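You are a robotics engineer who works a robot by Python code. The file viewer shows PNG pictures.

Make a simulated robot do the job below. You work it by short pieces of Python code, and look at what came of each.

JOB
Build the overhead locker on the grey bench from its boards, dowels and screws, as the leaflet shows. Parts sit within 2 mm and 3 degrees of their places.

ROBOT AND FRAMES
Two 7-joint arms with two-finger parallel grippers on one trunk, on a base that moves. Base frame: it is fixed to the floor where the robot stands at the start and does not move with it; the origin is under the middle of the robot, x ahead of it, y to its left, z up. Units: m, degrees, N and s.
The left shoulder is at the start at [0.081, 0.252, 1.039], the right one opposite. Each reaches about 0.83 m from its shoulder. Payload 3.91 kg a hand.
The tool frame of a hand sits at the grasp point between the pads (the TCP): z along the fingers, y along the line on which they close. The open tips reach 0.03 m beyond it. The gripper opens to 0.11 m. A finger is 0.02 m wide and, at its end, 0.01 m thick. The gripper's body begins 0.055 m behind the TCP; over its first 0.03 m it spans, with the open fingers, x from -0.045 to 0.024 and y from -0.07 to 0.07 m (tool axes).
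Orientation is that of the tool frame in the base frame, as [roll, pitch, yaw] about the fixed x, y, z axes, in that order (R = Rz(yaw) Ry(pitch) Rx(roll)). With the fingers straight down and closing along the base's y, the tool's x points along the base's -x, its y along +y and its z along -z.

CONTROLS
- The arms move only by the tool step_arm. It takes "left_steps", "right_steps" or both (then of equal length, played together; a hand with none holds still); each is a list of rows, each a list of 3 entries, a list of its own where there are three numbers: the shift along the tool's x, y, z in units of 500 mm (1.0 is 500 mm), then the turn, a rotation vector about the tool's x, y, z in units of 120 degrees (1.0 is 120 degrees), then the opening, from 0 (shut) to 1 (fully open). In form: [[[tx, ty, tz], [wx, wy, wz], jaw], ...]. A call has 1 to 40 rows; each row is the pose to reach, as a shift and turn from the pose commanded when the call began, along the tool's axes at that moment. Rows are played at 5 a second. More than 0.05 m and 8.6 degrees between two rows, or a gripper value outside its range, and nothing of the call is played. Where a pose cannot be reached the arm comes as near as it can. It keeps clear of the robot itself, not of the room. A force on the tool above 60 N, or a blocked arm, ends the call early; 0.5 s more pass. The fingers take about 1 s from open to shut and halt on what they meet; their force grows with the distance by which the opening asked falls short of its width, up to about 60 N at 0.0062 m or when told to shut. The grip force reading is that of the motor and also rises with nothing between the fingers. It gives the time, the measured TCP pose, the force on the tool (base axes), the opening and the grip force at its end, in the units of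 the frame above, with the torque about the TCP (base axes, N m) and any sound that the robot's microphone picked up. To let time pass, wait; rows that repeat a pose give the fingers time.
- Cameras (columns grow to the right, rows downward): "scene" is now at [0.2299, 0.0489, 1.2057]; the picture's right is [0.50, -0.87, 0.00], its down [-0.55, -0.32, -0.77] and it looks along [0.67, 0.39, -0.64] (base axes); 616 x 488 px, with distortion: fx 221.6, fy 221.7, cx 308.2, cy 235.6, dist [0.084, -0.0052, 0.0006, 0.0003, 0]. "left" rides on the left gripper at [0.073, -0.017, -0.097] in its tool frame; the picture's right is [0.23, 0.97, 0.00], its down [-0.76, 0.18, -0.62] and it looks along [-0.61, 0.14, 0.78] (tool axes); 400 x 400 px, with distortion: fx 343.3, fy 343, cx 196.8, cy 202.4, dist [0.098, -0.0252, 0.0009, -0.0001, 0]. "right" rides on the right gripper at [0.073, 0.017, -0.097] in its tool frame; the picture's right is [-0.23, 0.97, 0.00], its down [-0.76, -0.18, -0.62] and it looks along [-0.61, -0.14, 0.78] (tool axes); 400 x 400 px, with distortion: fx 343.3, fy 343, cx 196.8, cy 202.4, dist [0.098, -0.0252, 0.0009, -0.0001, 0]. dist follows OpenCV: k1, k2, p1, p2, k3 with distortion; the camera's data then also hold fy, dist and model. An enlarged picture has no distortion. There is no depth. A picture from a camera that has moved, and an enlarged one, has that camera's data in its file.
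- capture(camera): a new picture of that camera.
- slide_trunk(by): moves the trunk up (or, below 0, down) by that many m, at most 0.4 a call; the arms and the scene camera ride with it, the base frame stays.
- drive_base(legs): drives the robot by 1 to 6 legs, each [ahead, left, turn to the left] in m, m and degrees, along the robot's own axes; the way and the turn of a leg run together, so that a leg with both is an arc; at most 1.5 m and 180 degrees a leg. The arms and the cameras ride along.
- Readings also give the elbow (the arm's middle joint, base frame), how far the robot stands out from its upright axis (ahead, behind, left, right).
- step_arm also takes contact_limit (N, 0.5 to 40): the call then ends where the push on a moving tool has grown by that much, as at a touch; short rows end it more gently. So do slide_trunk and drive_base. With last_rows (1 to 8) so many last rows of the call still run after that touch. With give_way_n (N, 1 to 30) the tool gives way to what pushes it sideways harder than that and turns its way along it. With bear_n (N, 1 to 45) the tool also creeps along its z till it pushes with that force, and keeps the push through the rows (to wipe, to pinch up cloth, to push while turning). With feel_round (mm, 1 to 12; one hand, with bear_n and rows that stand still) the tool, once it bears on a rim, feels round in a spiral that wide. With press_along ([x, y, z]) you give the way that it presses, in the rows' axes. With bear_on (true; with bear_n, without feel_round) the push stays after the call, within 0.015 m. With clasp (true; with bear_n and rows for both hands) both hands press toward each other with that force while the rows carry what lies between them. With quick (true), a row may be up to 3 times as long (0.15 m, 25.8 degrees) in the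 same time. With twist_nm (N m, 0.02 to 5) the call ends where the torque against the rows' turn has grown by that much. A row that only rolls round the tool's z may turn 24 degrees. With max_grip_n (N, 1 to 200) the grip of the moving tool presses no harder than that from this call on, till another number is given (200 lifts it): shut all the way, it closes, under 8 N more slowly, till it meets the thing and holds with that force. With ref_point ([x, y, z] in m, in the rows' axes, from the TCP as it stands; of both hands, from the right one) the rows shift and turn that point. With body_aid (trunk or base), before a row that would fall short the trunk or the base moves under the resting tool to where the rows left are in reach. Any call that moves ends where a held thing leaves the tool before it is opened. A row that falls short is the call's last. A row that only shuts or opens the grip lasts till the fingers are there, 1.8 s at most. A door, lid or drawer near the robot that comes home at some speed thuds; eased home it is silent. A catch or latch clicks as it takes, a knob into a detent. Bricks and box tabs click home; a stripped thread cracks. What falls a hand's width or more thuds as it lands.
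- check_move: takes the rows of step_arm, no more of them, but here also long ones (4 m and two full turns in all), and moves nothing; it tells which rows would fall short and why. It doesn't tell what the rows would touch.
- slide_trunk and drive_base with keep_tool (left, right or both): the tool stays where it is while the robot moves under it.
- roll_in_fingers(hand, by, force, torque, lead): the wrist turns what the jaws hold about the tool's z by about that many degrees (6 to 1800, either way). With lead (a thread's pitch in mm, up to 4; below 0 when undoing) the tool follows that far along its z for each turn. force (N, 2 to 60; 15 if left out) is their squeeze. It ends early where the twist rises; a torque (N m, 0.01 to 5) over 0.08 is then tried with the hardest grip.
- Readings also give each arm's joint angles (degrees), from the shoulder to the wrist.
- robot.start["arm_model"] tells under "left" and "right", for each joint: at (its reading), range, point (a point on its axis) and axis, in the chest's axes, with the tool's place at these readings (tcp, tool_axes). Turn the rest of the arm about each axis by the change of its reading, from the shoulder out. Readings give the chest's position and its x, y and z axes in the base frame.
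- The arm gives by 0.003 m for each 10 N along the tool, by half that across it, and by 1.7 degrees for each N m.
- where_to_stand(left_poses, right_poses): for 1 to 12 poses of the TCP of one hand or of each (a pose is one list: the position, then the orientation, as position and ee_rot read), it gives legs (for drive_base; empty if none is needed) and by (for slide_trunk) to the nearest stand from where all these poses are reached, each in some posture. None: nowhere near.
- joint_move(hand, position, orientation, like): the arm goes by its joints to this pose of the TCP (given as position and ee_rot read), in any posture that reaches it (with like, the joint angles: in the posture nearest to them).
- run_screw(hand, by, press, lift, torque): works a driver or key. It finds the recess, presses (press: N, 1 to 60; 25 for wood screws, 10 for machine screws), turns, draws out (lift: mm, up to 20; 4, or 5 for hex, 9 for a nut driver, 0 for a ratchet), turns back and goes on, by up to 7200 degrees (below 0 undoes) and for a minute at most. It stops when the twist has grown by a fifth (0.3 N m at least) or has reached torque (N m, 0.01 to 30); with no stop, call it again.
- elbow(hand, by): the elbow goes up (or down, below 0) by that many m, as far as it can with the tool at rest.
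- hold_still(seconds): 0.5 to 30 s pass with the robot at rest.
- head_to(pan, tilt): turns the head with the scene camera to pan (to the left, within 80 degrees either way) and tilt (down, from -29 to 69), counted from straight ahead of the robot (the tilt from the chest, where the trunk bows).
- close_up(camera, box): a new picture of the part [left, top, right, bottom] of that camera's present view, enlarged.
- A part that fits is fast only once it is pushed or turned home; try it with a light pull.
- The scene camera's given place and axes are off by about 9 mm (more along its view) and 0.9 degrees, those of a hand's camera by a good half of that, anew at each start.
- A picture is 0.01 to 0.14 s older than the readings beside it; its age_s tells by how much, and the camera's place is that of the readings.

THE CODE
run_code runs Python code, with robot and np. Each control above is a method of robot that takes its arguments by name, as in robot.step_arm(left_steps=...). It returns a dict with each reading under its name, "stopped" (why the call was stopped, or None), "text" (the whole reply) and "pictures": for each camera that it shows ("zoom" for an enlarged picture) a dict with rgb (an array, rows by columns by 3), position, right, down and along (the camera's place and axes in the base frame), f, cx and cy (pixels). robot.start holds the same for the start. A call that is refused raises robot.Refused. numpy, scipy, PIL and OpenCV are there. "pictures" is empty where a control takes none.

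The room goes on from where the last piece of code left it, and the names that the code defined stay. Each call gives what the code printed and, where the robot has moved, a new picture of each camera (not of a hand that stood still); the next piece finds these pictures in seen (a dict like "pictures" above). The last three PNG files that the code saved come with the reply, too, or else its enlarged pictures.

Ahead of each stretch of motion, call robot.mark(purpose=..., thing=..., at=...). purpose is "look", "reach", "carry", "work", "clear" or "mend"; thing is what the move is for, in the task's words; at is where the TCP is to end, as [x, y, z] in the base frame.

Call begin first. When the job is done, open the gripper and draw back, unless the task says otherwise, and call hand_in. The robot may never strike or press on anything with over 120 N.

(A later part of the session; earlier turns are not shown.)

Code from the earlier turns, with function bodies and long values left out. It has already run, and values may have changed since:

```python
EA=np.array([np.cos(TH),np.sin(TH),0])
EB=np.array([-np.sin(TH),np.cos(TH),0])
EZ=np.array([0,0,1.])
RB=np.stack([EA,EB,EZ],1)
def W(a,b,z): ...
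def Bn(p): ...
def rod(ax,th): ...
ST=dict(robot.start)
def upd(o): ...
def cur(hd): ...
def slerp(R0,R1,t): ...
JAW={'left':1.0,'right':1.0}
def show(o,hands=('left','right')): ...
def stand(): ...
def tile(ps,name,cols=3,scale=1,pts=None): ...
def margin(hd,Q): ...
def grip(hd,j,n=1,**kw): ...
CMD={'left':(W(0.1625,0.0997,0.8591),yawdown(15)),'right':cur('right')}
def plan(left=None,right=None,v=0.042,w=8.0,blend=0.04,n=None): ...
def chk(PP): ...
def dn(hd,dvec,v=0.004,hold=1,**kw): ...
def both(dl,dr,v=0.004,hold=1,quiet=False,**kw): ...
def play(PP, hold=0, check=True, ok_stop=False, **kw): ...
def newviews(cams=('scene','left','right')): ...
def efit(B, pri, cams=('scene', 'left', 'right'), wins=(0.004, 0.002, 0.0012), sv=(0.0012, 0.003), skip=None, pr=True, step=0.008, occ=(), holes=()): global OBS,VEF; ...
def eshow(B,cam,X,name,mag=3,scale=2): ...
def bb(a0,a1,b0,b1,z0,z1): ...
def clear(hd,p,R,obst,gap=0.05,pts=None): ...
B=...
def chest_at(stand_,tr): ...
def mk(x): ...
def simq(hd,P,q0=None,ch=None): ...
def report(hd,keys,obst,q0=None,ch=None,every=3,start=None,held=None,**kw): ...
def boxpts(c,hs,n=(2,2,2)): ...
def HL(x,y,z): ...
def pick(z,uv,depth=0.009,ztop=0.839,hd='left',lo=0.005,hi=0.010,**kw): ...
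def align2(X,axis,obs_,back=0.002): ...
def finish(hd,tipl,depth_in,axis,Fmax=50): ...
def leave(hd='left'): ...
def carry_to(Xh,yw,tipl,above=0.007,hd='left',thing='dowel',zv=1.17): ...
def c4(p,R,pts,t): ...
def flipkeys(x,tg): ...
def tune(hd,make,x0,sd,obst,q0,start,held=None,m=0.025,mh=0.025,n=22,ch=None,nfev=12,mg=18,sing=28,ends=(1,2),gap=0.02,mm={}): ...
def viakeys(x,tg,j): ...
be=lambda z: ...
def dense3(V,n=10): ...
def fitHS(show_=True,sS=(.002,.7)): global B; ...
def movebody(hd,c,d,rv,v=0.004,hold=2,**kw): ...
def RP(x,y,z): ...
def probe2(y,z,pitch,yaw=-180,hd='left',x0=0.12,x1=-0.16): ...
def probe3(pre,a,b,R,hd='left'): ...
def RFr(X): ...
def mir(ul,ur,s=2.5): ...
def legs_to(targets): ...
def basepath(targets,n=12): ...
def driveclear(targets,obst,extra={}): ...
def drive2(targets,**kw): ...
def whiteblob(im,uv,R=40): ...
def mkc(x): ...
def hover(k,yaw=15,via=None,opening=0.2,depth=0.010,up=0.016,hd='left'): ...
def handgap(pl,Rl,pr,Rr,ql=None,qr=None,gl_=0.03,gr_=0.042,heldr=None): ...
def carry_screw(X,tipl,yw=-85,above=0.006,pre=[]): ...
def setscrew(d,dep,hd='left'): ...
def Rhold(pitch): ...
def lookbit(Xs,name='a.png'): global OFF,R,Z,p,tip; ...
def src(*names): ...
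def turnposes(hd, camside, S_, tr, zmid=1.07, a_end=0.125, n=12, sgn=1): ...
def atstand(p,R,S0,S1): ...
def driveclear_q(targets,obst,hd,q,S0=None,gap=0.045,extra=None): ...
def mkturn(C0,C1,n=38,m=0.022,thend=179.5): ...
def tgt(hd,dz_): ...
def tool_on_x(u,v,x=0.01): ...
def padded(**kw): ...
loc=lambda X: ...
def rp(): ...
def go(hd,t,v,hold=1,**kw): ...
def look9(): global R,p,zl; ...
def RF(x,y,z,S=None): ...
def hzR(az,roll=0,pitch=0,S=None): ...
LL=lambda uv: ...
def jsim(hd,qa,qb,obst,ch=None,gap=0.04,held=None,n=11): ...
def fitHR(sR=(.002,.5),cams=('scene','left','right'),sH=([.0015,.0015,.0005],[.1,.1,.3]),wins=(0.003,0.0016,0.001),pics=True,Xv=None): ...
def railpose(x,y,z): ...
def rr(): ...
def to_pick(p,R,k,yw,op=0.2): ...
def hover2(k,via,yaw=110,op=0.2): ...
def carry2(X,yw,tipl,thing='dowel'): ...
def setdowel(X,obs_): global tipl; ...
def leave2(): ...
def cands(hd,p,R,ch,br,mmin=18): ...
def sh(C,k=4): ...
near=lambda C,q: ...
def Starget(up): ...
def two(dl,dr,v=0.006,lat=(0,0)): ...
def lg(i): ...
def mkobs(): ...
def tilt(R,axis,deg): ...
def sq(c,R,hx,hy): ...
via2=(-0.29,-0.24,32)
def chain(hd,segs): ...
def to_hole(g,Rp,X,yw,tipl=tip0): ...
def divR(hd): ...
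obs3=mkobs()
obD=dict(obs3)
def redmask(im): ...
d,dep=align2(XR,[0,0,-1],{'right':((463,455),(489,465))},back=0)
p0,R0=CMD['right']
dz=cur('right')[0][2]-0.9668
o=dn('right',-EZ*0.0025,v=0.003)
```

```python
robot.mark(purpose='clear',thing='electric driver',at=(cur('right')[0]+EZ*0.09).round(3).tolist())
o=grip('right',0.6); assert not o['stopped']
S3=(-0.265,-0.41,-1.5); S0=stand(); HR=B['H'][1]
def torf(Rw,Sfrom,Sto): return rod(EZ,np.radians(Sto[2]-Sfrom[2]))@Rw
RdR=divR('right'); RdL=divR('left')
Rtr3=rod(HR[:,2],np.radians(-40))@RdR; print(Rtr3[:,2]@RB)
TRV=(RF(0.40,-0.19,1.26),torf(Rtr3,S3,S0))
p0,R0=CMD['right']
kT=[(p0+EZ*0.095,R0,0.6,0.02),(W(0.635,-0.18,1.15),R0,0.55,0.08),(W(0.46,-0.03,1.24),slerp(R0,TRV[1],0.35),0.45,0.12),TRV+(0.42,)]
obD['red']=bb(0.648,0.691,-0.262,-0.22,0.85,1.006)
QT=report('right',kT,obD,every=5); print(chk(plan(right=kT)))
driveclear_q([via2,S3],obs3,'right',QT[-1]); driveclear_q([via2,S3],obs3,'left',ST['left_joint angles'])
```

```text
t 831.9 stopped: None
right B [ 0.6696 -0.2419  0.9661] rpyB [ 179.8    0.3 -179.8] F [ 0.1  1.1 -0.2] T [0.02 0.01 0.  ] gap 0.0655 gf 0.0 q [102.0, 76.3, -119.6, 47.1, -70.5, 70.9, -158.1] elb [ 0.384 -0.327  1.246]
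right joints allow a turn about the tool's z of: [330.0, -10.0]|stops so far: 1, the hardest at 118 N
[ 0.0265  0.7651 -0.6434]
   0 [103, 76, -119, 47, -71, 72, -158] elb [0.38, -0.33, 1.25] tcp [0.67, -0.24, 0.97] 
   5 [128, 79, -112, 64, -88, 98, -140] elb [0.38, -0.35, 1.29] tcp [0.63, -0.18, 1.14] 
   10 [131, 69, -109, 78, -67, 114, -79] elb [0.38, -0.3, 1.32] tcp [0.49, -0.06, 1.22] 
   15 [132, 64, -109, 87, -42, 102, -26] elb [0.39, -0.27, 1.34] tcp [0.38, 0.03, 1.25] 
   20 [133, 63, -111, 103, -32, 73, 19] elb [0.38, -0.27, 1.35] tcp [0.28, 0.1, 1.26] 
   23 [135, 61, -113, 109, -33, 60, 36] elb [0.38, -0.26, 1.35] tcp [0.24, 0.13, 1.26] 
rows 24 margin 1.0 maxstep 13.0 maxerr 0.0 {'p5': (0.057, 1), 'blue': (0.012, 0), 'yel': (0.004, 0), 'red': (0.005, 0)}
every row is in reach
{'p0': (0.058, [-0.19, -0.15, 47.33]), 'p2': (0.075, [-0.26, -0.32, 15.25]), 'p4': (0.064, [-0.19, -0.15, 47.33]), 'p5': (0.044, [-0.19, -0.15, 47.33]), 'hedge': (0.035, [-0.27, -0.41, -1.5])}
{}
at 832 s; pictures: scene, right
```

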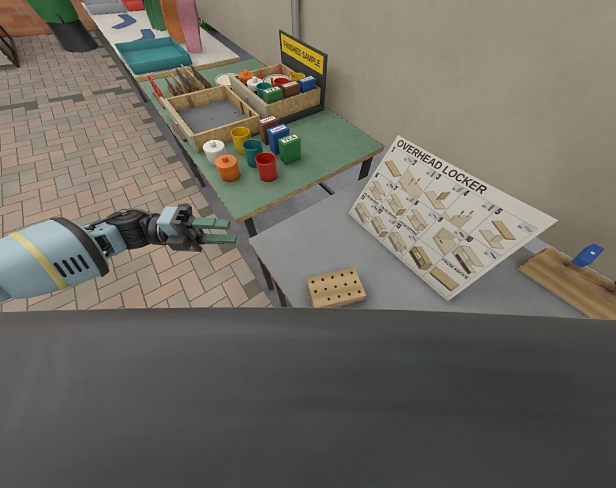

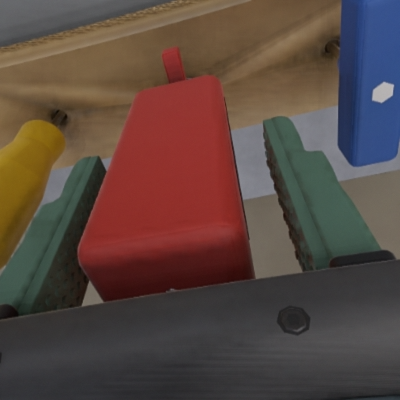

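```python
def gposes():
    return {'left':(HL(0.039,0.0487,0.083),divR('left')),'right':(HL(-0.060,0.0487,0.083),divR('right'))}
def layturn(a_end=0.195,n=24,m=0.02,thend=89.7,zend=0.008,db=0.0):
    cH,RH_,parts=B['H']; C0=HL(0,0.0487,0.083); ax=RH_[:,0]
    sg=1 if (rod(ax,np.pi/2)@RH_[:,2])[2]>0 else -1
    corners=np.vstack([cH+boxpts(c_,h_)@RH_.T for c_,h_ in parts])-C0
    ts=np.arange(1,n+1)/n; u=np.clip((ts-0.07)/0.93,0,1); e=0.2
    s=np.where(u<e,u*u/(2*e),np.where(u>1-e,1-e-(1-u)**2/(2*e),u-e/2))/(1-e); th=sg*np.radians(thend)*s
    need=np.array([0.779-(corners@rod(ax,t).T)[:,2].min() for t in th])+m*np.clip(ts/0.12,0,1)*(1-s**3)+zend*s**3
    from scipy.ndimage import gaussian_filter1d
    z=np.maximum(need-0.003,gaussian_filter1d(need,1.0,mode='nearest')); z[-1]=need[-1]; z[:2]=need[:2]
    C1=C0+EA*(a_end-Bn(C0)[0])+EB*db
    return C0,[(np.r_[(C0+(C1-C0)*si)[:2],zi],rod(ax,t)) for si,zi,t in zip(s,z,th)],corners
def turnrows(path,C0,G): return {hd:[(c+M@(G[hd][0]-C0),M@G[hd][1],0) for c,M in path] for hd in G}
G=gposes(); C0,path,corners=layturn(); TT=turnrows(path,C0,G)
print([round(float((c+corners@M.T)[:,2].min()-0.779),3) for c,M in path]); print([round(float(((c+corners@M.T)@RB)[:,0].min()-(W(0,0,0)@RB)[0]),3) for c,M in path][::3])
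for S3 in[(-0.265,-0.41,-1.5),(-0.25,-0.42,-1.5)]:
    ch=chest_at(S3,0.208); trv=(RF(0.40,-0.19,1.26,S3),Rtr3)
    gr,Rr=G['right']; kIn=[(gr-Rr[:,2]*0.10+EZ*0.09,slerp(Rtr3,Rr,0.7),0.42,0.05),(gr-Rr[:,2]*0.075,Rr,0.42,0.025),(gr,Rr,0.38)]
    Qa=report('right',kIn,obs3,q0=QT[-1],ch=ch,start=trv+(0.42,),every=6)
    gl,Rl=G['left']; Qb=report('left',[(gl-Rl[:,2]*0.075,Rl,0.42,0.025),(gl,Rl,0.38)],obs3,ch=ch,start=(RF(0.40,0.21,1.02,S3),RdL,0.42),every=0)
    for hd,q in(('right',Qa[-1]),('left',Qb[-1])):
        Q,E,pts=simq(hd,TT[hd],q,ch); ob={k:obs3[k] for k in('bench','hedge','block','leaf')}
        cl={k:round(min(clear(hd,x[0],x[1],{k:ob[k]},0.016,pt)[k] for x,pt in zip(TT[hd],pts)),3) for k in ob}
        print(hd,Q[0].round(),Q[-1].round(),margin(hd,Q).min().round(),E.max().round(4),Bn(pts[-1][3]).round(2),cl)
```

```text
[0.007, 0.014, 0.018, 0.02, 0.02, 0.019, 0.019, 0.019, 0.019, 0.019, 0.018, 0.018, 0.017, 0.017, 0.016, 0.015, 0.015, 0.013, 0.013, 0.013, 0.012, 0.011, 0.011, 0.008]
[0.039, 0.034, 0.015, 0.001, -0.003, 0.004, 0.023, 0.045]
   0 [134, 62, -113, 110, -32, 58, 34] elb [-0.12, -0.95, 1.35] tcp [0.13, -0.61, 1.25] 
   6 [77, 59, -101, 100, 7, 49, -36] elb [-0.09, -0.94, 1.18] tcp [0.13, -0.58, 1.03] 
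   9 [74, 50, -99, 101, 10, 40, -39] elb [-0.06, -0.9, 1.15] tcp [0.13, -0.5, 1.02] 
rows 10 margin 34.0 maxstep 15.0 maxerr 0.0 {'p0': (0.059, 9), 'p1': (0.007, 9), 'p2': (0.052, 9), 'p5': (0.042, 4), 'hedge': (0.015, 3)}
rows 8 margin 56.0 maxstep 5.0 maxerr 0.0 {'p0': (0.046, 7), 'p1': (0.007, 7), 'p2': (0.052, 7), 'p4': (0.015, 7)}
right [ 75.  51. -99. 102.  10.  39. -38.] [  53.   30.  -77.   59.  -12.   61. -123.] 48.0 0.0 [-0.05 -0.81  1.04] {'bench': np.float64(0.04), 'hedge': np.float64(0.07), 'block': np.float64(0.553), 'leaf': np.float64(0.448)}
left [ 59.  41. -78. 100. -17.  33. -17.] [  44.   18.  -55.   57.  -38.   62. -111.] 41.0 0.0 [-0.05 -0.08  1.  ] {'bench': np.float64(0.04), 'hedge': np.float64(0.612), 'block': np.float64(0.157), 'leaf': np.float64(0.172)}
   0 [134, 63, -113, 111, -32, 58, 34] elb [-0.1, -0.96, 1.35] tcp [0.14, -0.62, 1.25] 
   6 [76, 60, -101, 104, 7, 46, -37] elb [-0.08, -0.95, 1.18] tcp [0.13, -0.58, 1.03] 
   9 [73, 51, -99, 104, 10, 37, -40] elb [-0.05, -0.92, 1.15] tcp [0.13, -0.5, 1.02] 
rows 10 margin 34.0 maxstep 16.0 maxerr 0.0 {'p0': (0.059, 9), 'p1': (0.007, 9), 'p2': (0.052, 9), 'p5': (0.042, 4), 'hedge': (0.004, 3)}
rows 7 margin 57.0 maxstep 6.0 maxerr 0.0 {'p0': (0.046, 6), 'p1': (0.007, 6), 'p2': (0.052, 6), 'p4': (0.015, 6)}
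right [ 74.  51. -99. 105.  10.  36. -40.] [  51.   31.  -76.   64.  -13.   58. -123.] 48.0 0.0 [-0.04 -0.82  1.04] {'bench': np.float64(0.04), 'hedge': np.float64(0.058), 'block': np.float64(0.553), 'leaf': np.float64(0.448)}
left [ 58.  44. -78. 104. -17.  32. -18.] [  41.   21.  -55.   62.  -38.   60. -111.] 44.0 0.0 [-0.05 -0.07  1.  ] {'bench': np.float64(0.04), 'hedge': np.float64(0.612), 'block': np.float64(0.152), 'leaf': np.float64(0.172)}
at 832 s; pictures: none, as the robot has not moved
```

```python
S3=(-0.265,-0.37,-1.5); TRV=(RF(0.40,-0.22,1.26),torf(Rtr3,S3,S0))
kT=[(p0+EZ*0.095,R0,0.6,0.02),(W(0.635,-0.18,1.15),R0,0.55,0.08),(W(0.47,-0.04,1.235),slerp(R0,TRV[1],0.35),0.45,0.12),TRV+(0.42,)]
P=chain('right',[([(p0+EZ*0.06,R0,0.6)],0.03),(kT,0.042)])
robot.mark(purpose='clear',thing='electric driver',at=TRV[0].round(3).tolist())
o=play({'right':P}); driveclear([via2,S3],obs3)
```

```text
t 837.4 stopped: None
right B [0.2617 0.1089 1.2637] rpyB [-130.     0.    54.8] F [ 0.4 -0.  -0.3] T [0.01 0.01 0.02] gap 0.0471 gf 0.0 q [134.7, 64.8, -111.9, 107.9, -32.8, 64.4, 33.7] elb [ 0.383 -0.278  1.343]
right joints allow a turn about the tool's z of: [150.0, -220.0]|stops so far: 1, the hardest at 118 N
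 err mm [-2.6 -0.6  3.7] deg [0.01 0.05 0.27]
{('body', 'bench'): (0.033, [-0.16, -0.11, 53.08]), ('right', 'p0'): (0.058, [-0.19, -0.15, 47.33]), ('right', 'p2'): (0.077, [-0.27, -0.3, 15.25]), ('right', 'p4'): (0.064, [-0.2, -0.16, 45.42]), ('right', 'p5'): (0.045, [-0.19, -0.15, 47.33]), ('right', 'hedge'): (0.065, [-0.27, -0.37, -1.5])}
at 837 s; pictures: scene, right
```

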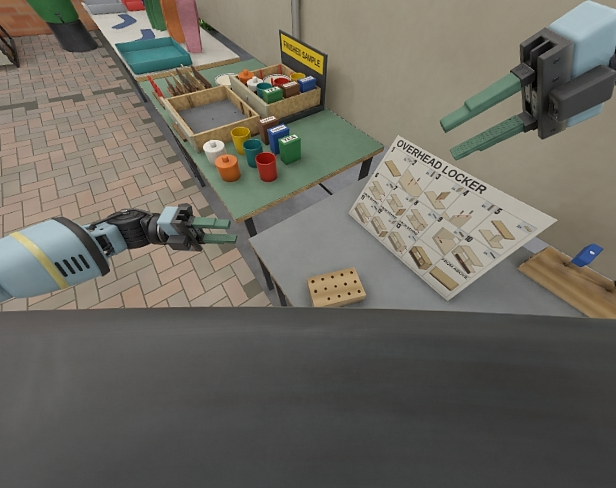

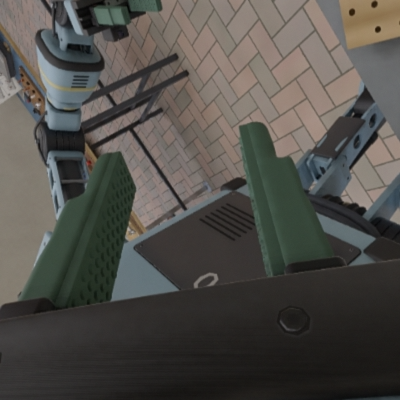

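```python
robot.mark(purpose='reach',thing='locker (by its divider)',at=G['right'][0].round(3).tolist())
o=drive2([via2,S3]); show(o)
newviews()
Bx=efit({'H':B['H']},{'H':([.003,.003,.0005],[.1,.1,.5])},wins=(0.005,0.003,0.0016,0.001)); B.update(Bx); obs3=mkobs(); obs3['hedge']=bb(-0.4,0.8,-1.3,-1.05,0,1.35); HR=B['H'][1]
G=gposes(); gr,Rr=G['right']; gl,Rl=G['left']
kInR=[(gr-Rr[:,2]*0.10+EZ*0.10,slerp(CMD['right'][1],Rr,0.65),0.42,0.05),(gr-Rr[:,2]*0.08,Rr,0.44,0.025),(gr,Rr,0.40)]
kInL=[(gl-Rl[:,2]*0.09,Rl,0.42,0.025),(gl,Rl,0.40)]
Qa=report('right',kInR,obs3,every=3); Qb=report('left',kInL,obs3,every=4)
PP=plan(left=kInL,right=kInR,v=0.03); print(chk(PP))
C0,path,corners=layturn(); TT=turnrows(path,C0,G)
for hd,q in(('right',Qa[-1]),('left',Qb[-1])):
    Q,E,pts=simq(hd,TT[hd],q); print(hd,Q[0].round(),Q[-1].round(),margin(hd,Q).min().round(),E.max().round(4))
```

```text
legs [[-0.208, -0.008, -23.0], [-0.01, -0.134, -33.5]] None
stand [-0.2675 -0.3644 -2.8   ] trunk [-0.508, 0.007] chestB [-0.2776 -0.3659  1.2565] pitch 8.7 out [0.5, 0.28, 0.603, 0.616] head [0.0, 54.9]
t 841.0 stopped: None
left B [ 0.1388 -0.1728  1.0187] rpyB [90.1  0.1 -4.3] F [-0.3  0.4 -0.4] T [0.   0.   0.02] gap 0.0456 gf 0.1 q [54.4, 61.7, -71.7, 93.9, -10.7, 60.8, -22.5] elb [-0.096  0.162  1.132]
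right B [ 0.1191 -0.6025  1.2627] rpyB [-130.1    0.    -2.6] F [-0.3  0.7  0.1] T [-0.01  0.02  0.  ] gap 0.0471 gf 0.0 q [134.6, 64.9, -111.8, 107.9, -32.9, 64.5, 33.7] elb [-0.143 -0.912  1.342]
stops so far: 1, the hardest at 118 N
H moved [-0.   0.1 -0.1] [ 0.05 -0.   -0.11] -> [ 0.0498 -0.4414  0.9693] [89.98 -0.   87.93] sd [0.8  0.76 0.41]
n {'scene': 212, 'left': 122, 'right': 96} med res mm 0.093 grow -0.11 {'scene': ([-0.3, -0.3, -0.4], [0.02, -0.05, -0.07]), 'left': ([-0.1, -0.8, 0.5], [0.05, 0.09, -0.09]), 'right': ([0.4, 1.2, 0.2], [-0.17, 0.05, 0.08])}
   0 [133, 66, -112, 109, -32, 63, 32] elb [-0.14, -0.92, 1.34] tcp [0.12, -0.6, 1.25] 
   3 [110, 70, -111, 108, -15, 52, 0] elb [-0.15, -0.93, 1.27] tcp [0.13, -0.6, 1.15] 
   6 [81, 61, -106, 95, 8, 57, -36] elb [-0.11, -0.9, 1.19] tcp [0.13, -0.58, 1.02] 
   9 [78, 53, -104, 98, 11, 47, -39] elb [-0.08, -0.88, 1.17] tcp [0.13, -0.5, 1.02] 
rows 10 margin 35.0 maxstep 14.0 maxerr 0.0 {'p0': (0.059, 9), 'p1': (0.008, 9), 'p2': (0.052, 9), 'p5': (0.039, 3), 'hedge': (0.051, 3)}
   0 [54, 61, -72, 95, -11, 60, -22] elb [-0.09, 0.16, 1.13] tcp [0.14, -0.18, 1.02] 
   4 [57, 46, -76, 100, -16, 37, -18] elb [-0.04, 0.09, 1.09] tcp [0.14, -0.33, 1.02] 
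   7 [59, 36, -79, 98, -18, 29, -17] elb [-0.01, 0.05, 1.08] tcp [0.13, -0.41, 1.02] 
rows 8 margin 55.0 maxstep 7.0 maxerr 0.0 {'p0': (0.046, 7), 'p1': (0.008, 7), 'p2': (0.052, 7), 'p4': (0.015, 7)}
every row is in reach
right [  79.   53. -104.   99.   11.   46.  -39.] [  56.   32.  -83.   55.   -7.   67. -125.] 43.0 0.0
left [ 60.  36. -79.  99. -18.  28. -16.] [  44.   15.  -55.   56.  -40.   58. -111.] 38.0 0.0
at 841 s; pictures: scene, right, left, 2379_zoom.png, 2380_zoom.png, 2381_zoom.png
```

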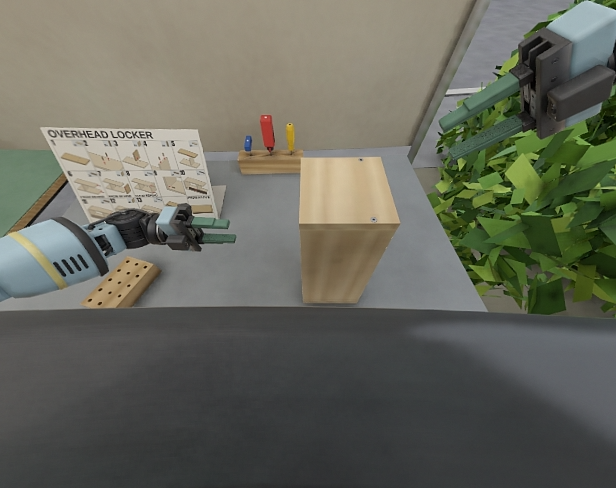

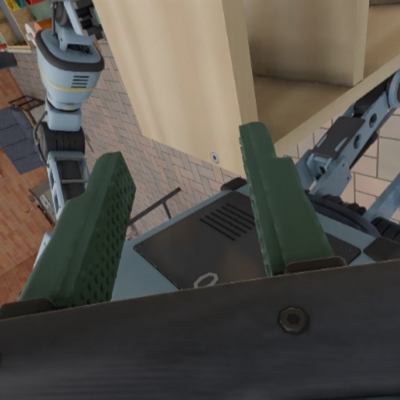

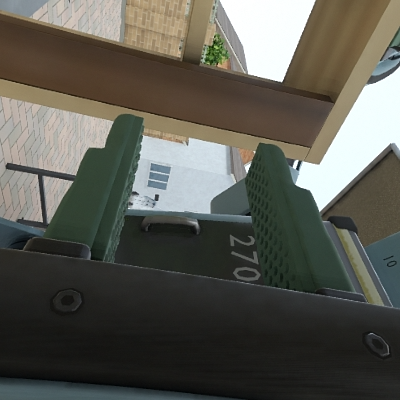

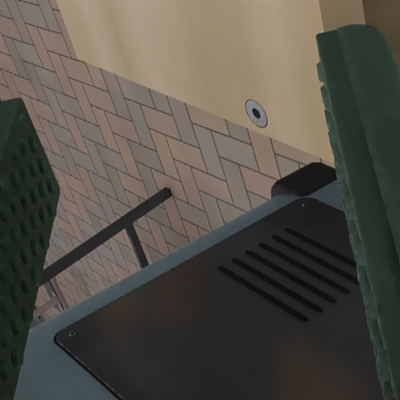

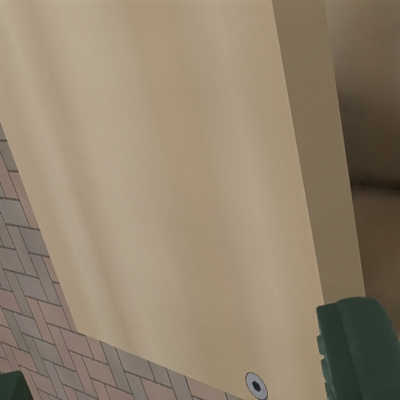

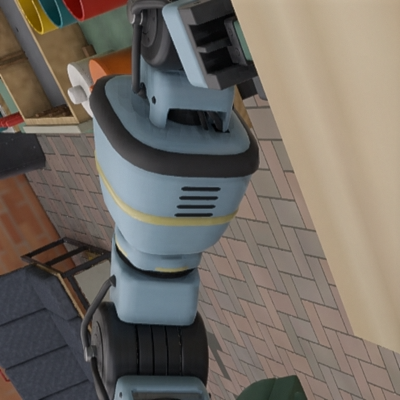

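```python
PR=chain('right',[(kInR[:1]+[kInR[1][:3]],0.036),([kInR[2]],0.018)]); PL=chain('left',[([kInL[0][:3]],0.02),([kInL[1]],0.018)])
N=max(len(PL),len(PR)); PL=[CMD['left']+(JAW['left'],)]*(N-len(PL))+PL; PR=[CMD['right']+(JAW['right'],)]*(N-len(PR))+PR
o=play({'left':PL,'right':PR},hold=1)
newviews()
Bx=efit({'H':B['H']},{'H':([.001,.001,.0005],[.1,.1,.2])},wins=(0.003,0.0016,0.001)); B.update(Bx)
print(loc(cur('left')[0]),loc(cur('right')[0]))
tile([eshow(Bx,c_,None,None,1,2) for c_ in('left','right')],'b.png',2)
```

```text
t 845.4 stopped: None
left B [ 0.1335 -0.4063  1.0175] rpyB [90.1  0.2 -2.2] F [-0.1  0.7  0. ] T [-0.01  0.03  0.02] gap 0.0446 gf 0.1 q [59.5, 35.6, -78.7, 98.1, -18.5, 28.9, -16.2] elb [-0.013  0.046  1.075]
right B [ 0.1321 -0.5044  1.0172] rpyB [-89.9   0.1  -2.1] F [ 0.2  0.6 -0.4] T [-0.02  0.01  0.02] gap 0.0439 gf 0.0 q [77.1, 52.9, -102.5, 97.6, 10.0, 46.9, -38.6] elb [-0.076 -0.876  1.165]
left joints allow a turn about the tool's z of: [190.0, -250.0]|right joints allow a turn about the tool's z of: [240.0, -190.0]|stops so far: 1, the hardest at 118 N
 err mm [-0.6 -0.9 -0.5] deg [ 0.1   0.22 -0.13]
 err mm [ 1.5  0.  -0.8] deg [ 0.1   0.12 -0.03]
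H moved [-0.3 -0.   0. ] [0.   0.04 0.05] -> [ 0.0495 -0.4414  0.9693] [90.02 -0.01 87.97] sd [0.62 0.71 0.42]
n {'scene': 212, 'left': 27, 'right': 36} med res mm 0.081 grow -0.23 {'scene': ([-0.1, -0.7, -0.8], [0.03, -0.03, -0.03]), 'left': ([0.8, 1.1, 0.5], [-0.05, 0.09, -0.1]), 'right': ([-0.3, -0.4, 0.2], [-0.08, -0.06, 0.06])}
[38.07 48.22 82.75] [-59.97  47.93  84.73]
at 845 s; pictures: scene, right, left, b.png
```

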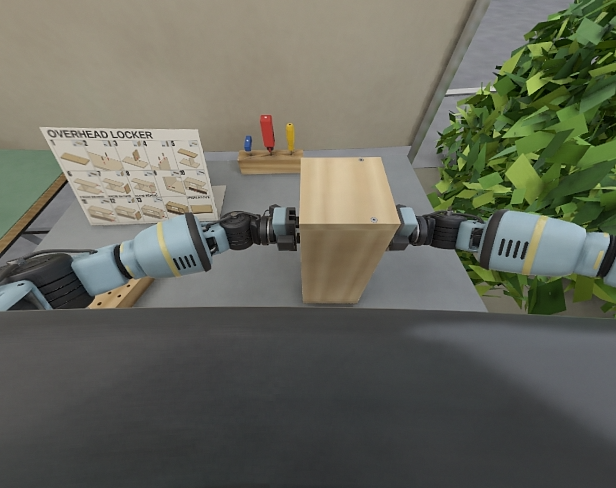

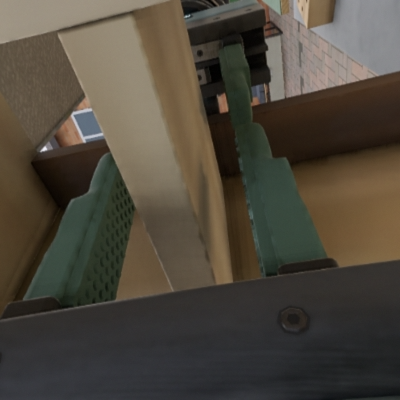

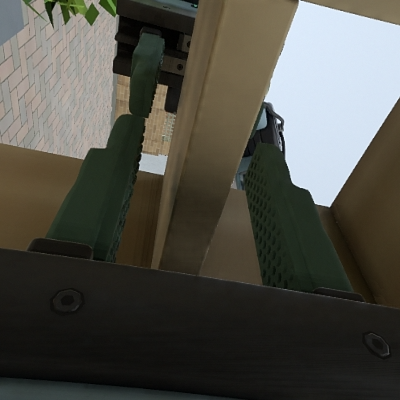

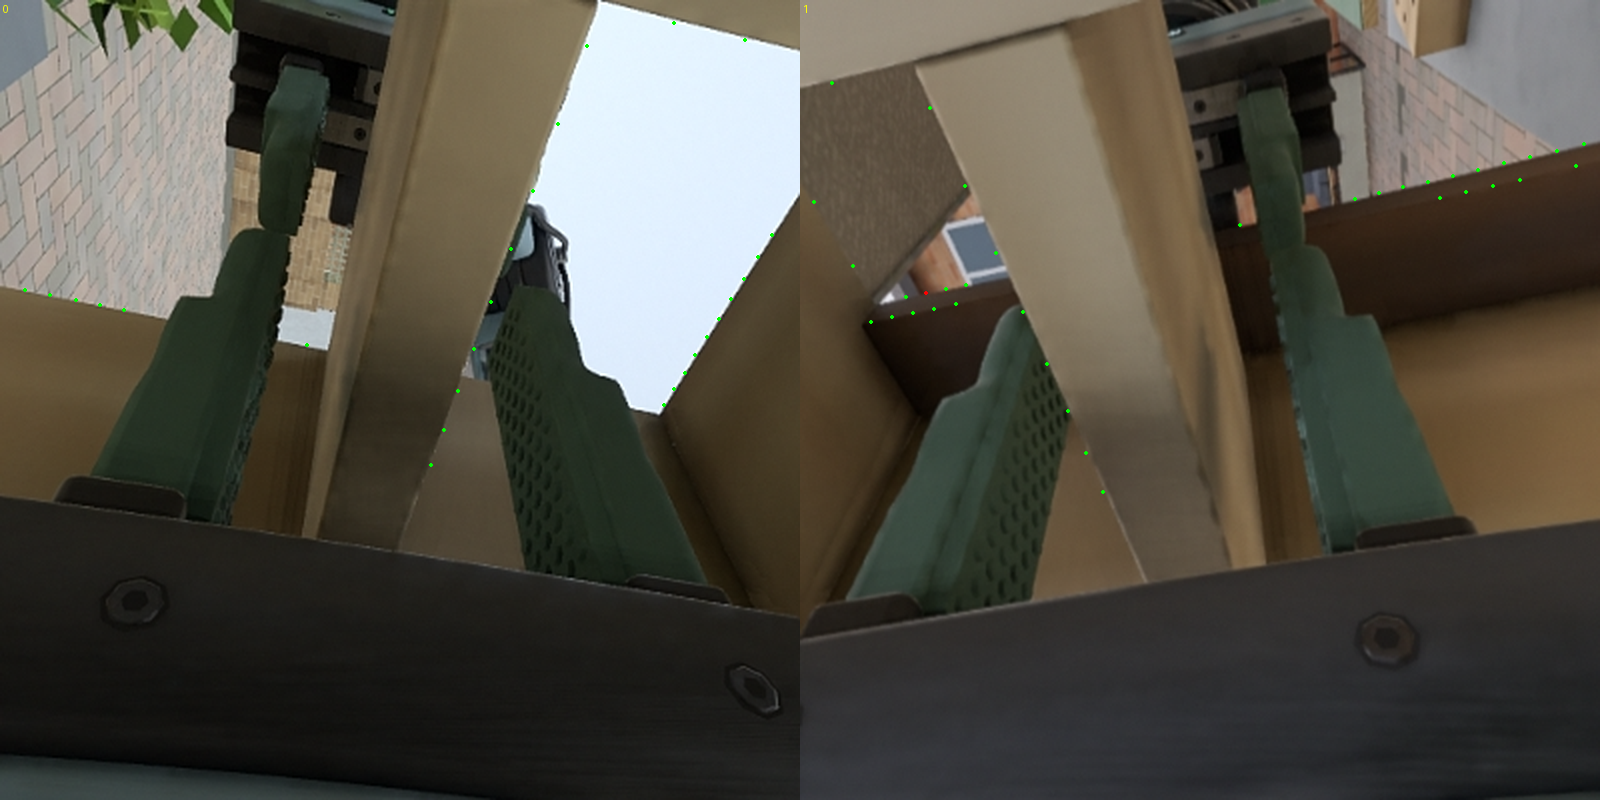

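```python
row=[[[0,0,0],[0,0,0],0]]
o=upd(robot.step_arm(left_steps=row,right_steps=row,max_grip_n=200)); JAW['left']=JAW['right']=0.0; show(o); assert not o['stopped']
G={hd:CMD[hd] for hd in CMD}; C0,path,corners=layturn(a_end=0.195,n=26,m=0.022,thend=90.0,zend=0.011); TT=turnrows(path,C0,G); print(chk(TT))
print([round(float((c+corners@M.T)[:,2].min()-0.779),3) for c,M in path])
print(max(np.linalg.norm(TT['left'][i+1][0]-TT['left'][i][0]) for i in range(len(path)-1)))
```

```text
t 846.7 stopped: None
left B [ 0.1335 -0.4063  1.0171] rpyB [90.1  0.2 -2.2] F [ 0.7 -0.9 -1.1] T [-0.05 -0.09 -0.02] gap 0.0156 gf 60.0 q [59.4, 35.6, -78.7, 98.1, -18.6, 28.8, -16.3] elb [-0.013  0.046  1.075]
right B [ 0.1319 -0.504   1.0176] rpyB [-89.9   0.2  -2.2] F [ 0.2 -0.4  1.6] T [-0.11 -0.02 -0.03] gap 0.0155 gf 60.0 q [77.2, 52.9, -102.5, 97.7, 10.0, 46.9, -38.5] elb [-0.076 -0.876  1.165]
left joints allow a turn about the tool's z of: [190.0, -250.0]|right joints allow a turn about the tool's z of: [240.0, -190.0]|stops so far: 1, the hardest at 118 N
every row is in reach
[0.007, 0.014, 0.02, 0.022, 0.022, 0.022, 0.021, 0.021, 0.021, 0.021, 0.021, 0.02, 0.02, 0.02, 0.019, 0.019, 0.018, 0.017, 0.016, 0.016, 0.015, 0.015, 0.014, 0.014, 0.013, 0.011]
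0.017707254193105346
at 847 s; pictures: scene, right, left
```

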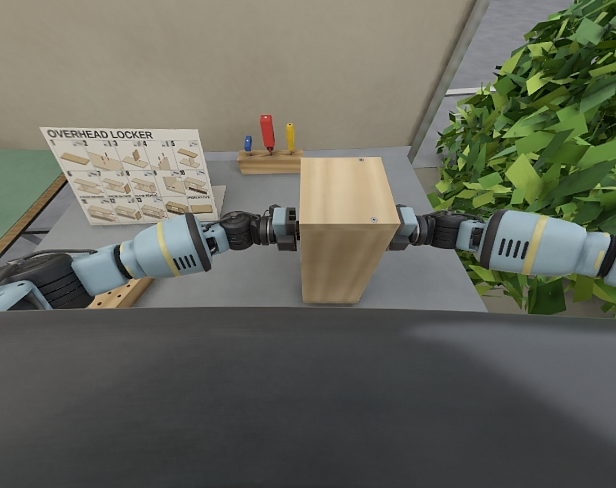

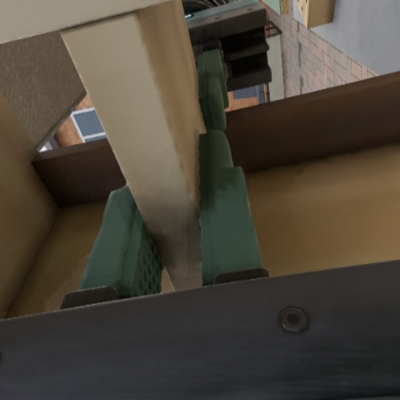

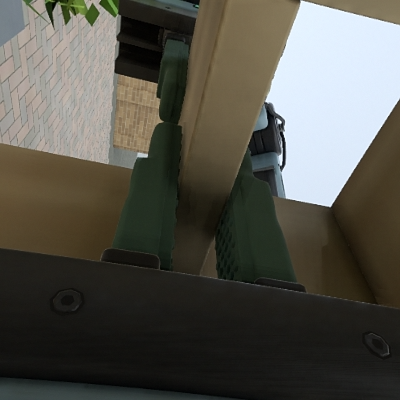

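```python
C0,path,corners=layturn(a_end=0.195,n=26,m=0.023,thend=90.3,zend=0.014); TT=turnrows(path,C0,G)
Hin={hd:(cur(hd)[1].T@(B['H'][0]-cur(hd)[0]),cur(hd)[1].T@B['H'][1]) for hd in CMD}
robot.mark(purpose='carry',thing='finished locker',at=(TT['right'][-1][0]-EZ*0.014).round(3).tolist())
o=play(TT,hold=1)
p,R=cur('right'); B['H']=(p+R@Hin['right'][0],R@Hin['right'][1],B['H'][2])
newviews(); Bx=efit({'H':B['H']},{'H':([.002,.002,.002],[1,2,1])},wins=(0.006,0.003,0.0016,0.001)); B.update(Bx)
cH,RH_,parts=B['H']; print([round(float(HL(x,y,-0.008)[2]-0.779)*1e3,1) for y in(0.19,-0.19) for x in(-0.08,0.08)])
eshow(Bx,'scene',HL(0,0,0.1),'a.png',2.4,2)
```

```text
t 852.3 stopped: None
left B [ 0.1976 -0.4053  0.8832] rpyB [108.5 -89.  -20.5] F [ -0.2   1.  -17.6] T [ 0.35  0.42 -0.05] gap 0.0156 gf 60.4 q [44.0, 15.0, -54.9, 57.3, -40.8, 57.5, -109.1] elb [-0.039 -0.065  0.999]
right B [ 0.1948 -0.5049  0.8837] rpyB [-49.8 -89.1 -41.9] F [ 0.  -2.  -1.3] T [ 0.32  0.46 -0.02] gap 0.0155 gf 60.1 q [55.3, 31.3, -80.0, 55.2, -9.2, 67.9, -123.8] elb [-0.056 -0.774  1.053]
left joints allow a turn about the tool's z of: [70.0, -320.0]|right joints allow a turn about the tool's z of: [320.0, -60.0]|stops so far: 1, the hardest at 118 N
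 err mm [ 1.2  0.2 -1.8] deg [0.31 1.26 0.03]
 err mm [ 2.  -0.5 -1.2] deg [0.56 0.99 0.33]
H moved [-0.4  1.6 -0.1] [-0.03  0.8  -0.05] -> [ 0.2439 -0.4446  0.7991] [ 1.31 -0.35 88.15] sd [0.79 0.91 0.7 ]
n {'scene': 241, 'left': 32, 'right': 49} med res mm 0.102 grow -0.05 {'scene': ([0.0, -0.6, 0.0], [-0.06, -0.12, 0.06]), 'left': ([0.3, -0.2, 0.2], [0.01, 0.04, 0.14]), 'right': ([-0.2, 0.2, -0.2], [-0.1, 0.06, -0.26])}
[15.9, 16.9, 7.2, 8.2]
at 852 s; pictures: scene, right, left, a.png
```

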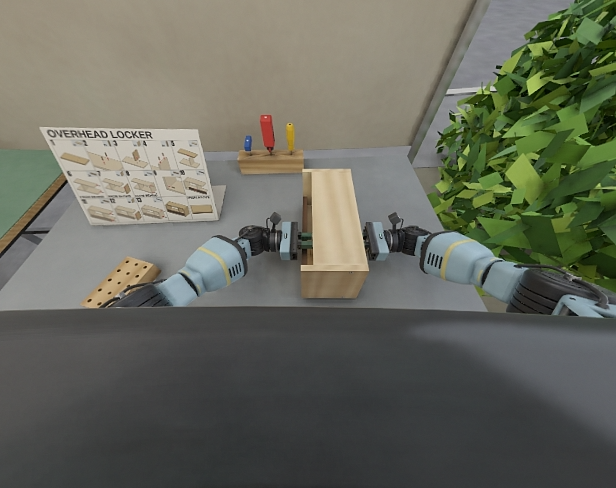

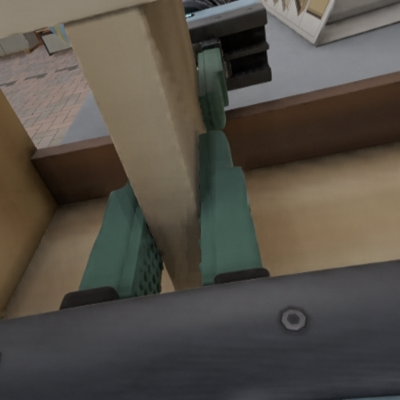

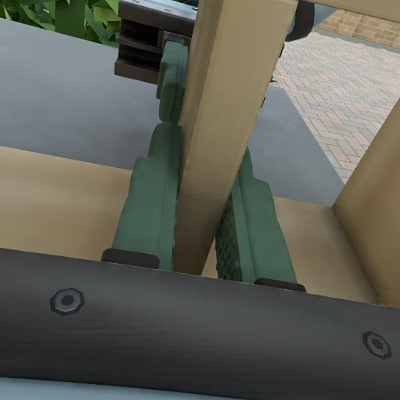

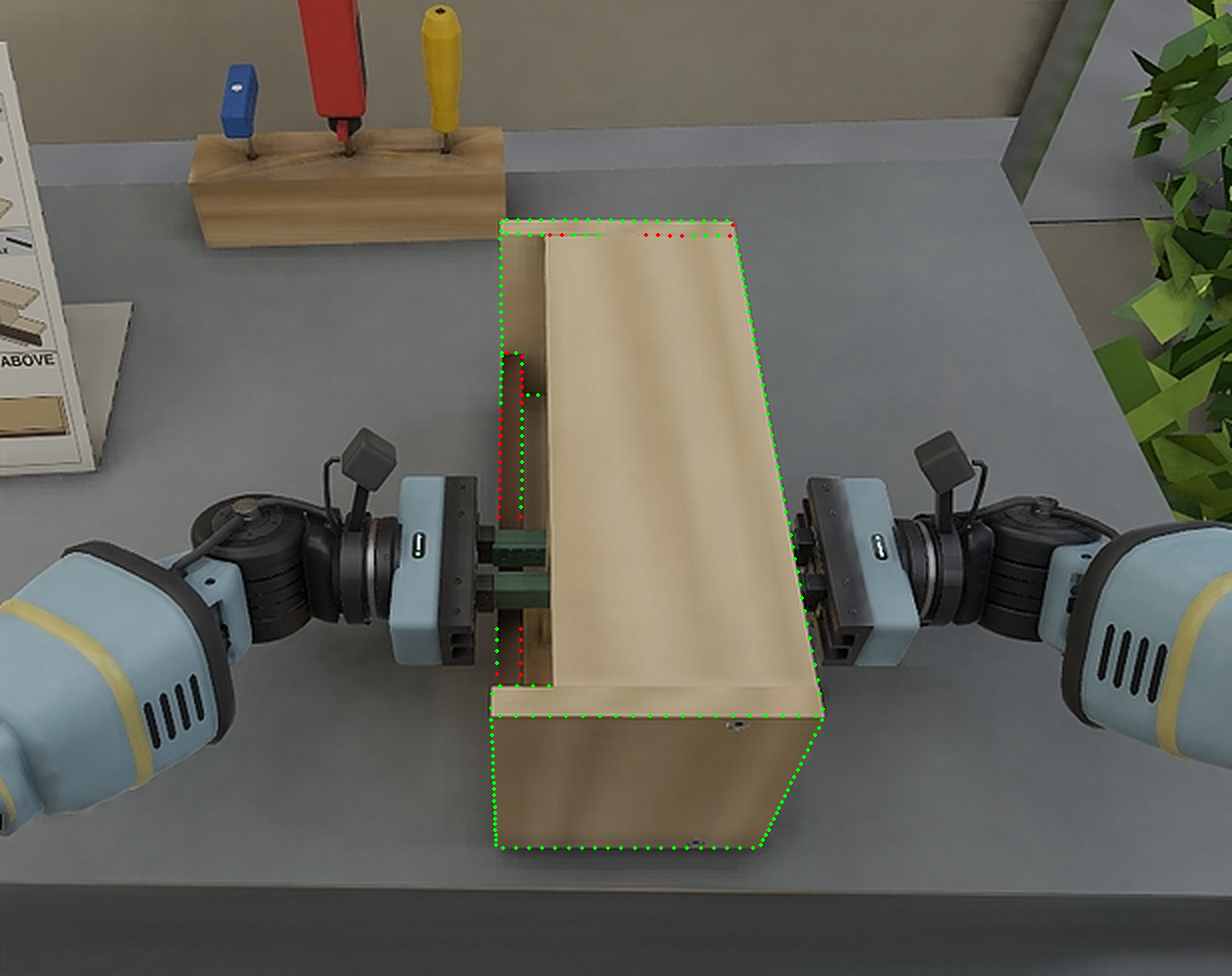

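```python
Cc=HL(0,0.0487,0.083); M=rod(RH_[:,0],np.radians(-0.4))
kk={hd:[(Cc+M@(CMD[hd][0]-Cc)-EZ*(0.0150 if hd=='left' else 0.0140),M@CMD[hd][1],0)] for hd in CMD}
o=play(plan(**kk,v=0.003),hold=1,check=False)
print('sum Fz',o['left_contact_force'][2]+o['right_contact_force'][2])
```

```text
t 854.3 stopped: None
left B [ 0.1973 -0.4052  0.8713] rpyB [-48.2 -89.9 136.3] F [  0.4   2.  -14.1] T [-0.07  0.13  0.03] gap 0.0156 gf 60.2 q [43.7, 13.2, -54.1, 53.0, -40.5, 59.7, -112.8] elb [-0.04  -0.071  0.994]
right B [ 0.1937 -0.5044  0.8726] rpyB [  60.8  -89.7 -152.7] F [-1.4 -2.5  6.5] T [-0.04  0.18  0.04] gap 0.0155 gf 60.0 q [55.8, 29.8, -82.6, 51.7, -7.3, 69.2, -126.8] elb [-0.053 -0.768  1.05 ]
left joints allow a turn about the tool's z of: [60.0, -320.0]|right joints allow a turn about the tool's z of: [320.0, -50.0]|stops so far: 1, the hardest at 118 N
 err mm [1.  0.2 1.3] deg [-0.1   0.65  0.13]
 err mm [ 0.8 -0.   1.7] deg [0.11 0.46 0.13]
sum Fz -7.6
at 854 s; pictures: scene, right, left
```

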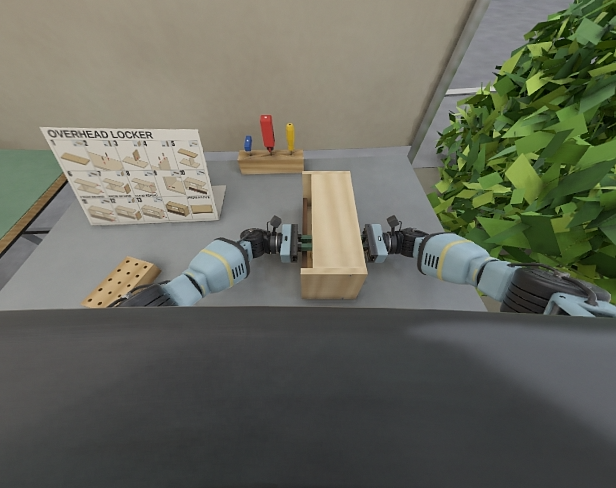

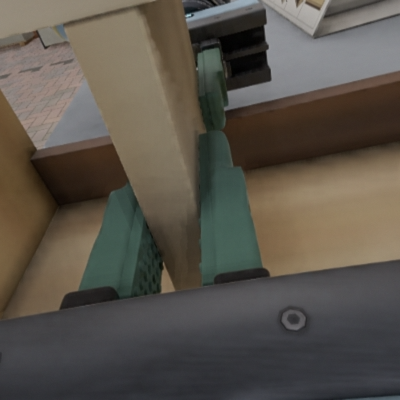

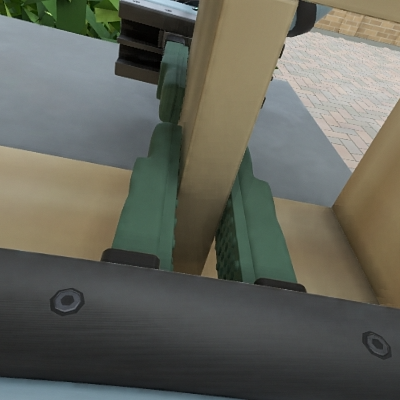

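```python
o=both(-EZ*0.003,EZ*0.0,v=0.003); show(o)
newviews(); Bx=efit({'H':(B['H'][0]-EZ*0.012,rod(RH_[:,0],np.radians(-1.3))@B['H'][1],B['H'][2])},{'H':([.002,.002,.002],[1,1,1])},wins=(0.004,0.002,0.001)); B.update(Bx)
print([round(float(HL(x,y,-0.008)[2]-0.779)*1e3,1) for y in(0.19,-0.19) for x in(-0.08,0.08)])
```

```text
t 855.0 stopped: None
left B [ 0.1974 -0.4052  0.8712] rpyB [-43.  -89.7 131.2] F [-0.5  5.4 -6.9] T [-0.19  0.12 -0.18] gap 0.0156 gf 59.9 q [43.8, 13.0, -54.1, 52.7, -40.5, 59.9, -112.9] elb [-0.04  -0.071  0.994]
right B [ 0.1937 -0.5044  0.8726] rpyB [  63.1  -89.6 -155. ] F [-1.4 -3.3  7.2] T [-0.02  0.09 -0.24] gap 0.0155 gf 60.0 q [55.8, 29.7, -82.6, 51.5, -7.3, 69.3, -126.8] elb [-0.052 -0.771  1.05 ]
left joints allow a turn about the tool's z of: [60.0, -320.0]|right joints allow a turn about the tool's z of: [320.0, -50.0]|stops so far: 1, the hardest at 118 N
H moved [ 0.8 -0.3  0.9] [-0.43  0.13 -0.01] -> [ 0.2447 -0.4449  0.7879] [ 0.12  0.09 88.13] sd [0.79 0.91 0.7 ]
n {'scene': 216, 'left': 32, 'right': 49} med res mm 0.086 grow 0.01 {'scene': ([-0.1, -0.4, 0.4], [-0.02, -0.09, 0.02]), 'left': ([-0.2, 0.4, -0.0], [0.02, 0.06, 0.1]), 'right': ([0.0, 0.1, -0.7], [-0.11, -0.0, -0.2])}
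[1.5, 1.2, 0.7, 0.4]
at 855 s; pictures: scene, left, 2453_zoom.png, 2454_zoom.png, 2455_zoom.png
```

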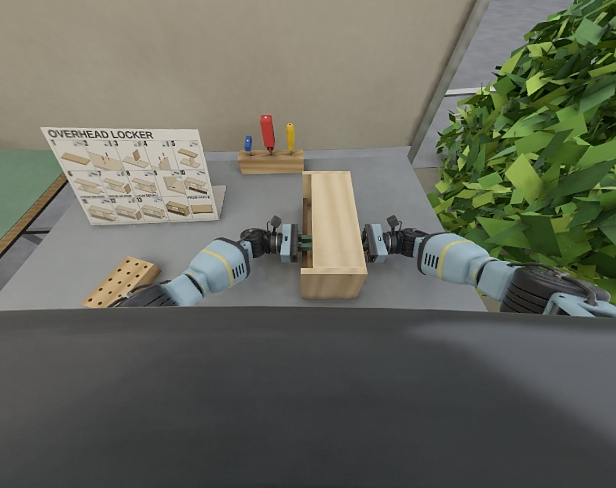

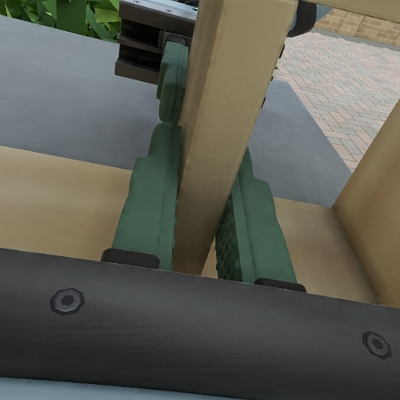

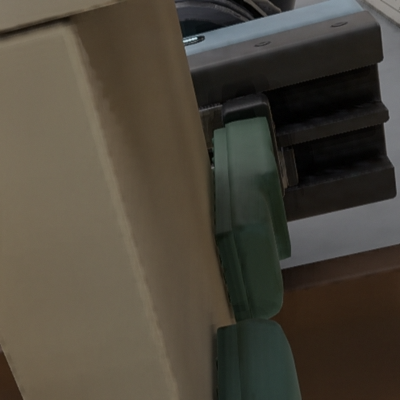

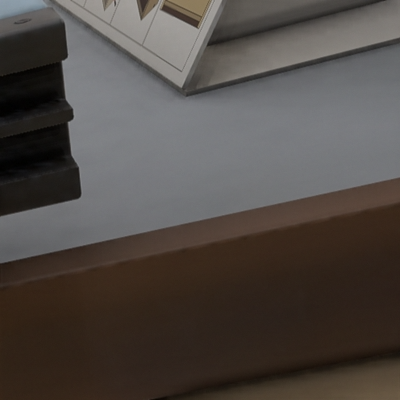

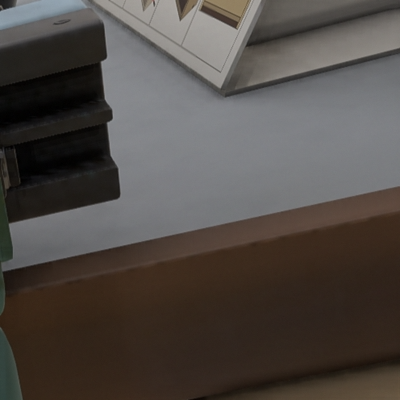

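```python
obs3=mkobs(); obs3['hedge']=bb(-0.4,0.8,-1.3,-1.05,0,1.35)
pl,Rl=CMD['left']; pr,Rr=CMD['right']
kL=[(pl-Rl[:,2]*0.095+EZ*0.002,Rl,0.4,0.02),(W(0.13,-0.24,0.97),Rl,0.6)]
kR=[(pr-Rr[:,2]*0.075+EZ*0.002,Rr,0.4,0.02),(W(0.125,-0.635,0.97),Rr,0.6)]
report('left',kL,obs3,start=(pl,Rl,0.4),every=3); report('right',kR,obs3,start=(pr,Rr,0.4),every=3)
oj=dict(JAW); JAW.update(left=0.4,right=0.4); PP=plan(left=kL,right=kR,v=0.03); JAW.update(oj); print(chk(PP))
```

```text
0 [43, 14, -54, 53, -40, 61, -114] elb [-0.04, -0.07, 0.99] tcp [0.2, -0.4, 0.87] 
   3 [40, 28, -51, 65, -38, 65, -111] elb [-0.07, 0.01, 1.0] tcp [0.19, -0.3, 0.89] 
   6 [33, 46, -47, 92, -34, 57, -103] elb [-0.12, 0.1, 1.04] tcp [0.13, -0.24, 0.96] 
   7 [32, 47, -46, 94, -34, 56, -102] elb [-0.12, 0.11, 1.04] tcp [0.13, -0.24, 0.97] 
rows 8 margin 37.0 maxstep 12.0 maxerr 0.0 {'p0': (0.047, 0), 'p1': (0.007, 1), 'p2': (0.055, 1), 'p4': (0.015, 0), 'bench': (0.028, 0)}
   0 [56, 31, -82, 52, -7, 69, -127] elb [-0.05, -0.77, 1.05] tcp [0.19, -0.51, 0.87] 
   3 [56, 41, -82, 57, -7, 75, -126] elb [-0.08, -0.82, 1.07] tcp [0.18, -0.59, 0.89] 
   6 [57, 59, -81, 80, -5, 69, -123] elb [-0.13, -0.89, 1.12] tcp [0.13, -0.63, 0.96] 
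   7 [57, 60, -81, 82, -5, 69, -123] elb [-0.14, -0.9, 1.13] tcp [0.12, -0.64, 0.97] 
rows 8 margin 38.0 maxstep 10.0 maxerr 0.0 {'p1': (0.007, 1), 'p2': (0.051, 1), 'bench': (0.032, 0)}
every row is in reach
at 855 s; pictures: scene
```

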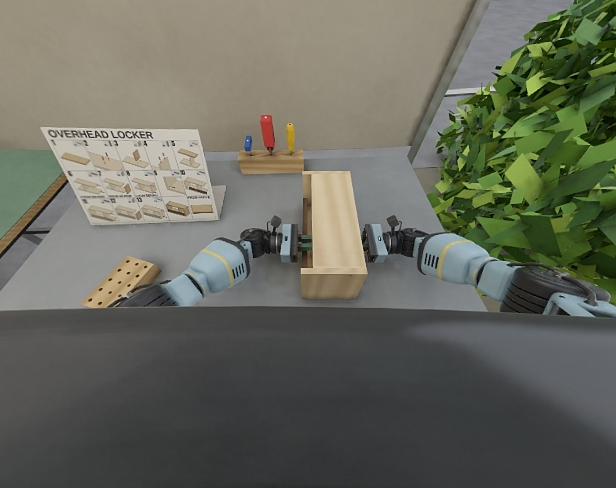

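```python
robot.mark(purpose='clear',thing='finished locker',at=kR[-1][0].round(3).tolist())
row=[[[0,0,0],[0,0,0],0.4]]
o=upd(robot.step_arm(left_steps=row,right_steps=row)); JAW['left']=JAW['right']=0.4; assert not o['stopped']; show(o)
o=play(plan(left=kL,right=kR,v=0.028),hold=0)
newviews(); Bx=efit({'H':B['H']},{'H':([.002,.002,.001],[.3,.3,.5])},wins=(0.003,0.0016,0.001)); B.update(Bx)
eshow(Bx,'scene',HL(0,0,0.1),'a.png',2.8,2); tile([eshow(Bx,c_,None,None,1,2) for c_ in('left','right')],'b.png',2)
```

```text
t 856.7 stopped: None
left B [ 0.1973 -0.4055  0.8712] rpyB [-13.2 -89.8 101.3] F [-0.3  0.1  0.2] T [-0.01 -0.01 -0.02] gap 0.0435 gf 0.1 q [43.7, 13.1, -54.0, 53.0, -40.5, 59.7, -112.7] elb [-0.04  -0.071  0.994]
right B [ 0.1945 -0.5043  0.8708] rpyB [  35.6  -89.6 -127.5] F [ 0.1  1.2 -0.1] T [-0.01  0.01 -0.01] gap 0.0447 gf 0.1 q [55.7, 29.7, -82.5, 51.5, -7.4, 69.4, -126.7] elb [-0.052 -0.764  1.053]
left joints allow a turn about the tool's z of: [60.0, -320.0]|right joints allow a turn about the tool's z of: [320.0, -50.0]|stops so far: 1, the hardest at 118 N
t 859.4 stopped: None
left B [ 0.1302 -0.2407  0.9701] rpyB [ -94.9  -89.1 -177.3] F [-0.  -0.4 -0.6] T [ 0.02  0.01 -0.02] gap 0.0661 gf 0.0 q [31.7, 46.4, -45.1, 93.7, -35.1, 57.1, -101.4] elb [-0.122  0.106  1.038]
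right B [ 0.126  -0.6333  0.9699] rpyB [106.6 -89.5 161.1] F [0.6 1.2 0. ] T [0.01 0.   0.02] gap 0.0656 gf 0.1 q [56.3, 59.5, -79.7, 81.5, -6.0, 68.9, -121.8] elb [-0.136 -0.894  1.13 ]
left joints allow a turn about the tool's z of: [90.0, -330.0]|right joints allow a turn about the tool's z of: [320.0, -80.0]|stops so far: 1, the hardest at 118 N
 err mm [ 0.2 -0.7  0.1] deg [ 0.02 -0.18 -0.17]
 err mm [ 1.   1.7 -0.1] deg [-0.19  0.25 -0.27]
H moved [-0.2 -0.7 -0.1] [-0.01 -0.    0.02] -> [ 0.2445 -0.4456  0.7878] [ 0.12  0.1  88.16] sd [0.83 0.84 0.61]
n {'scene': 230, 'left': 162, 'right': 152} med res mm 0.116 grow -0.03 {'scene': ([-0.3, -1.1, 0.4], [-0.0, -0.08, 0.03]), 'left': ([0.7, 1.0, 0.1], [0.07, 0.12, 0.07]), 'right': ([-0.4, 0.4, -0.3], [-0.24, -0.05, -0.11])}
at 859 s; pictures: scene, right, left, a.png, b.png
```

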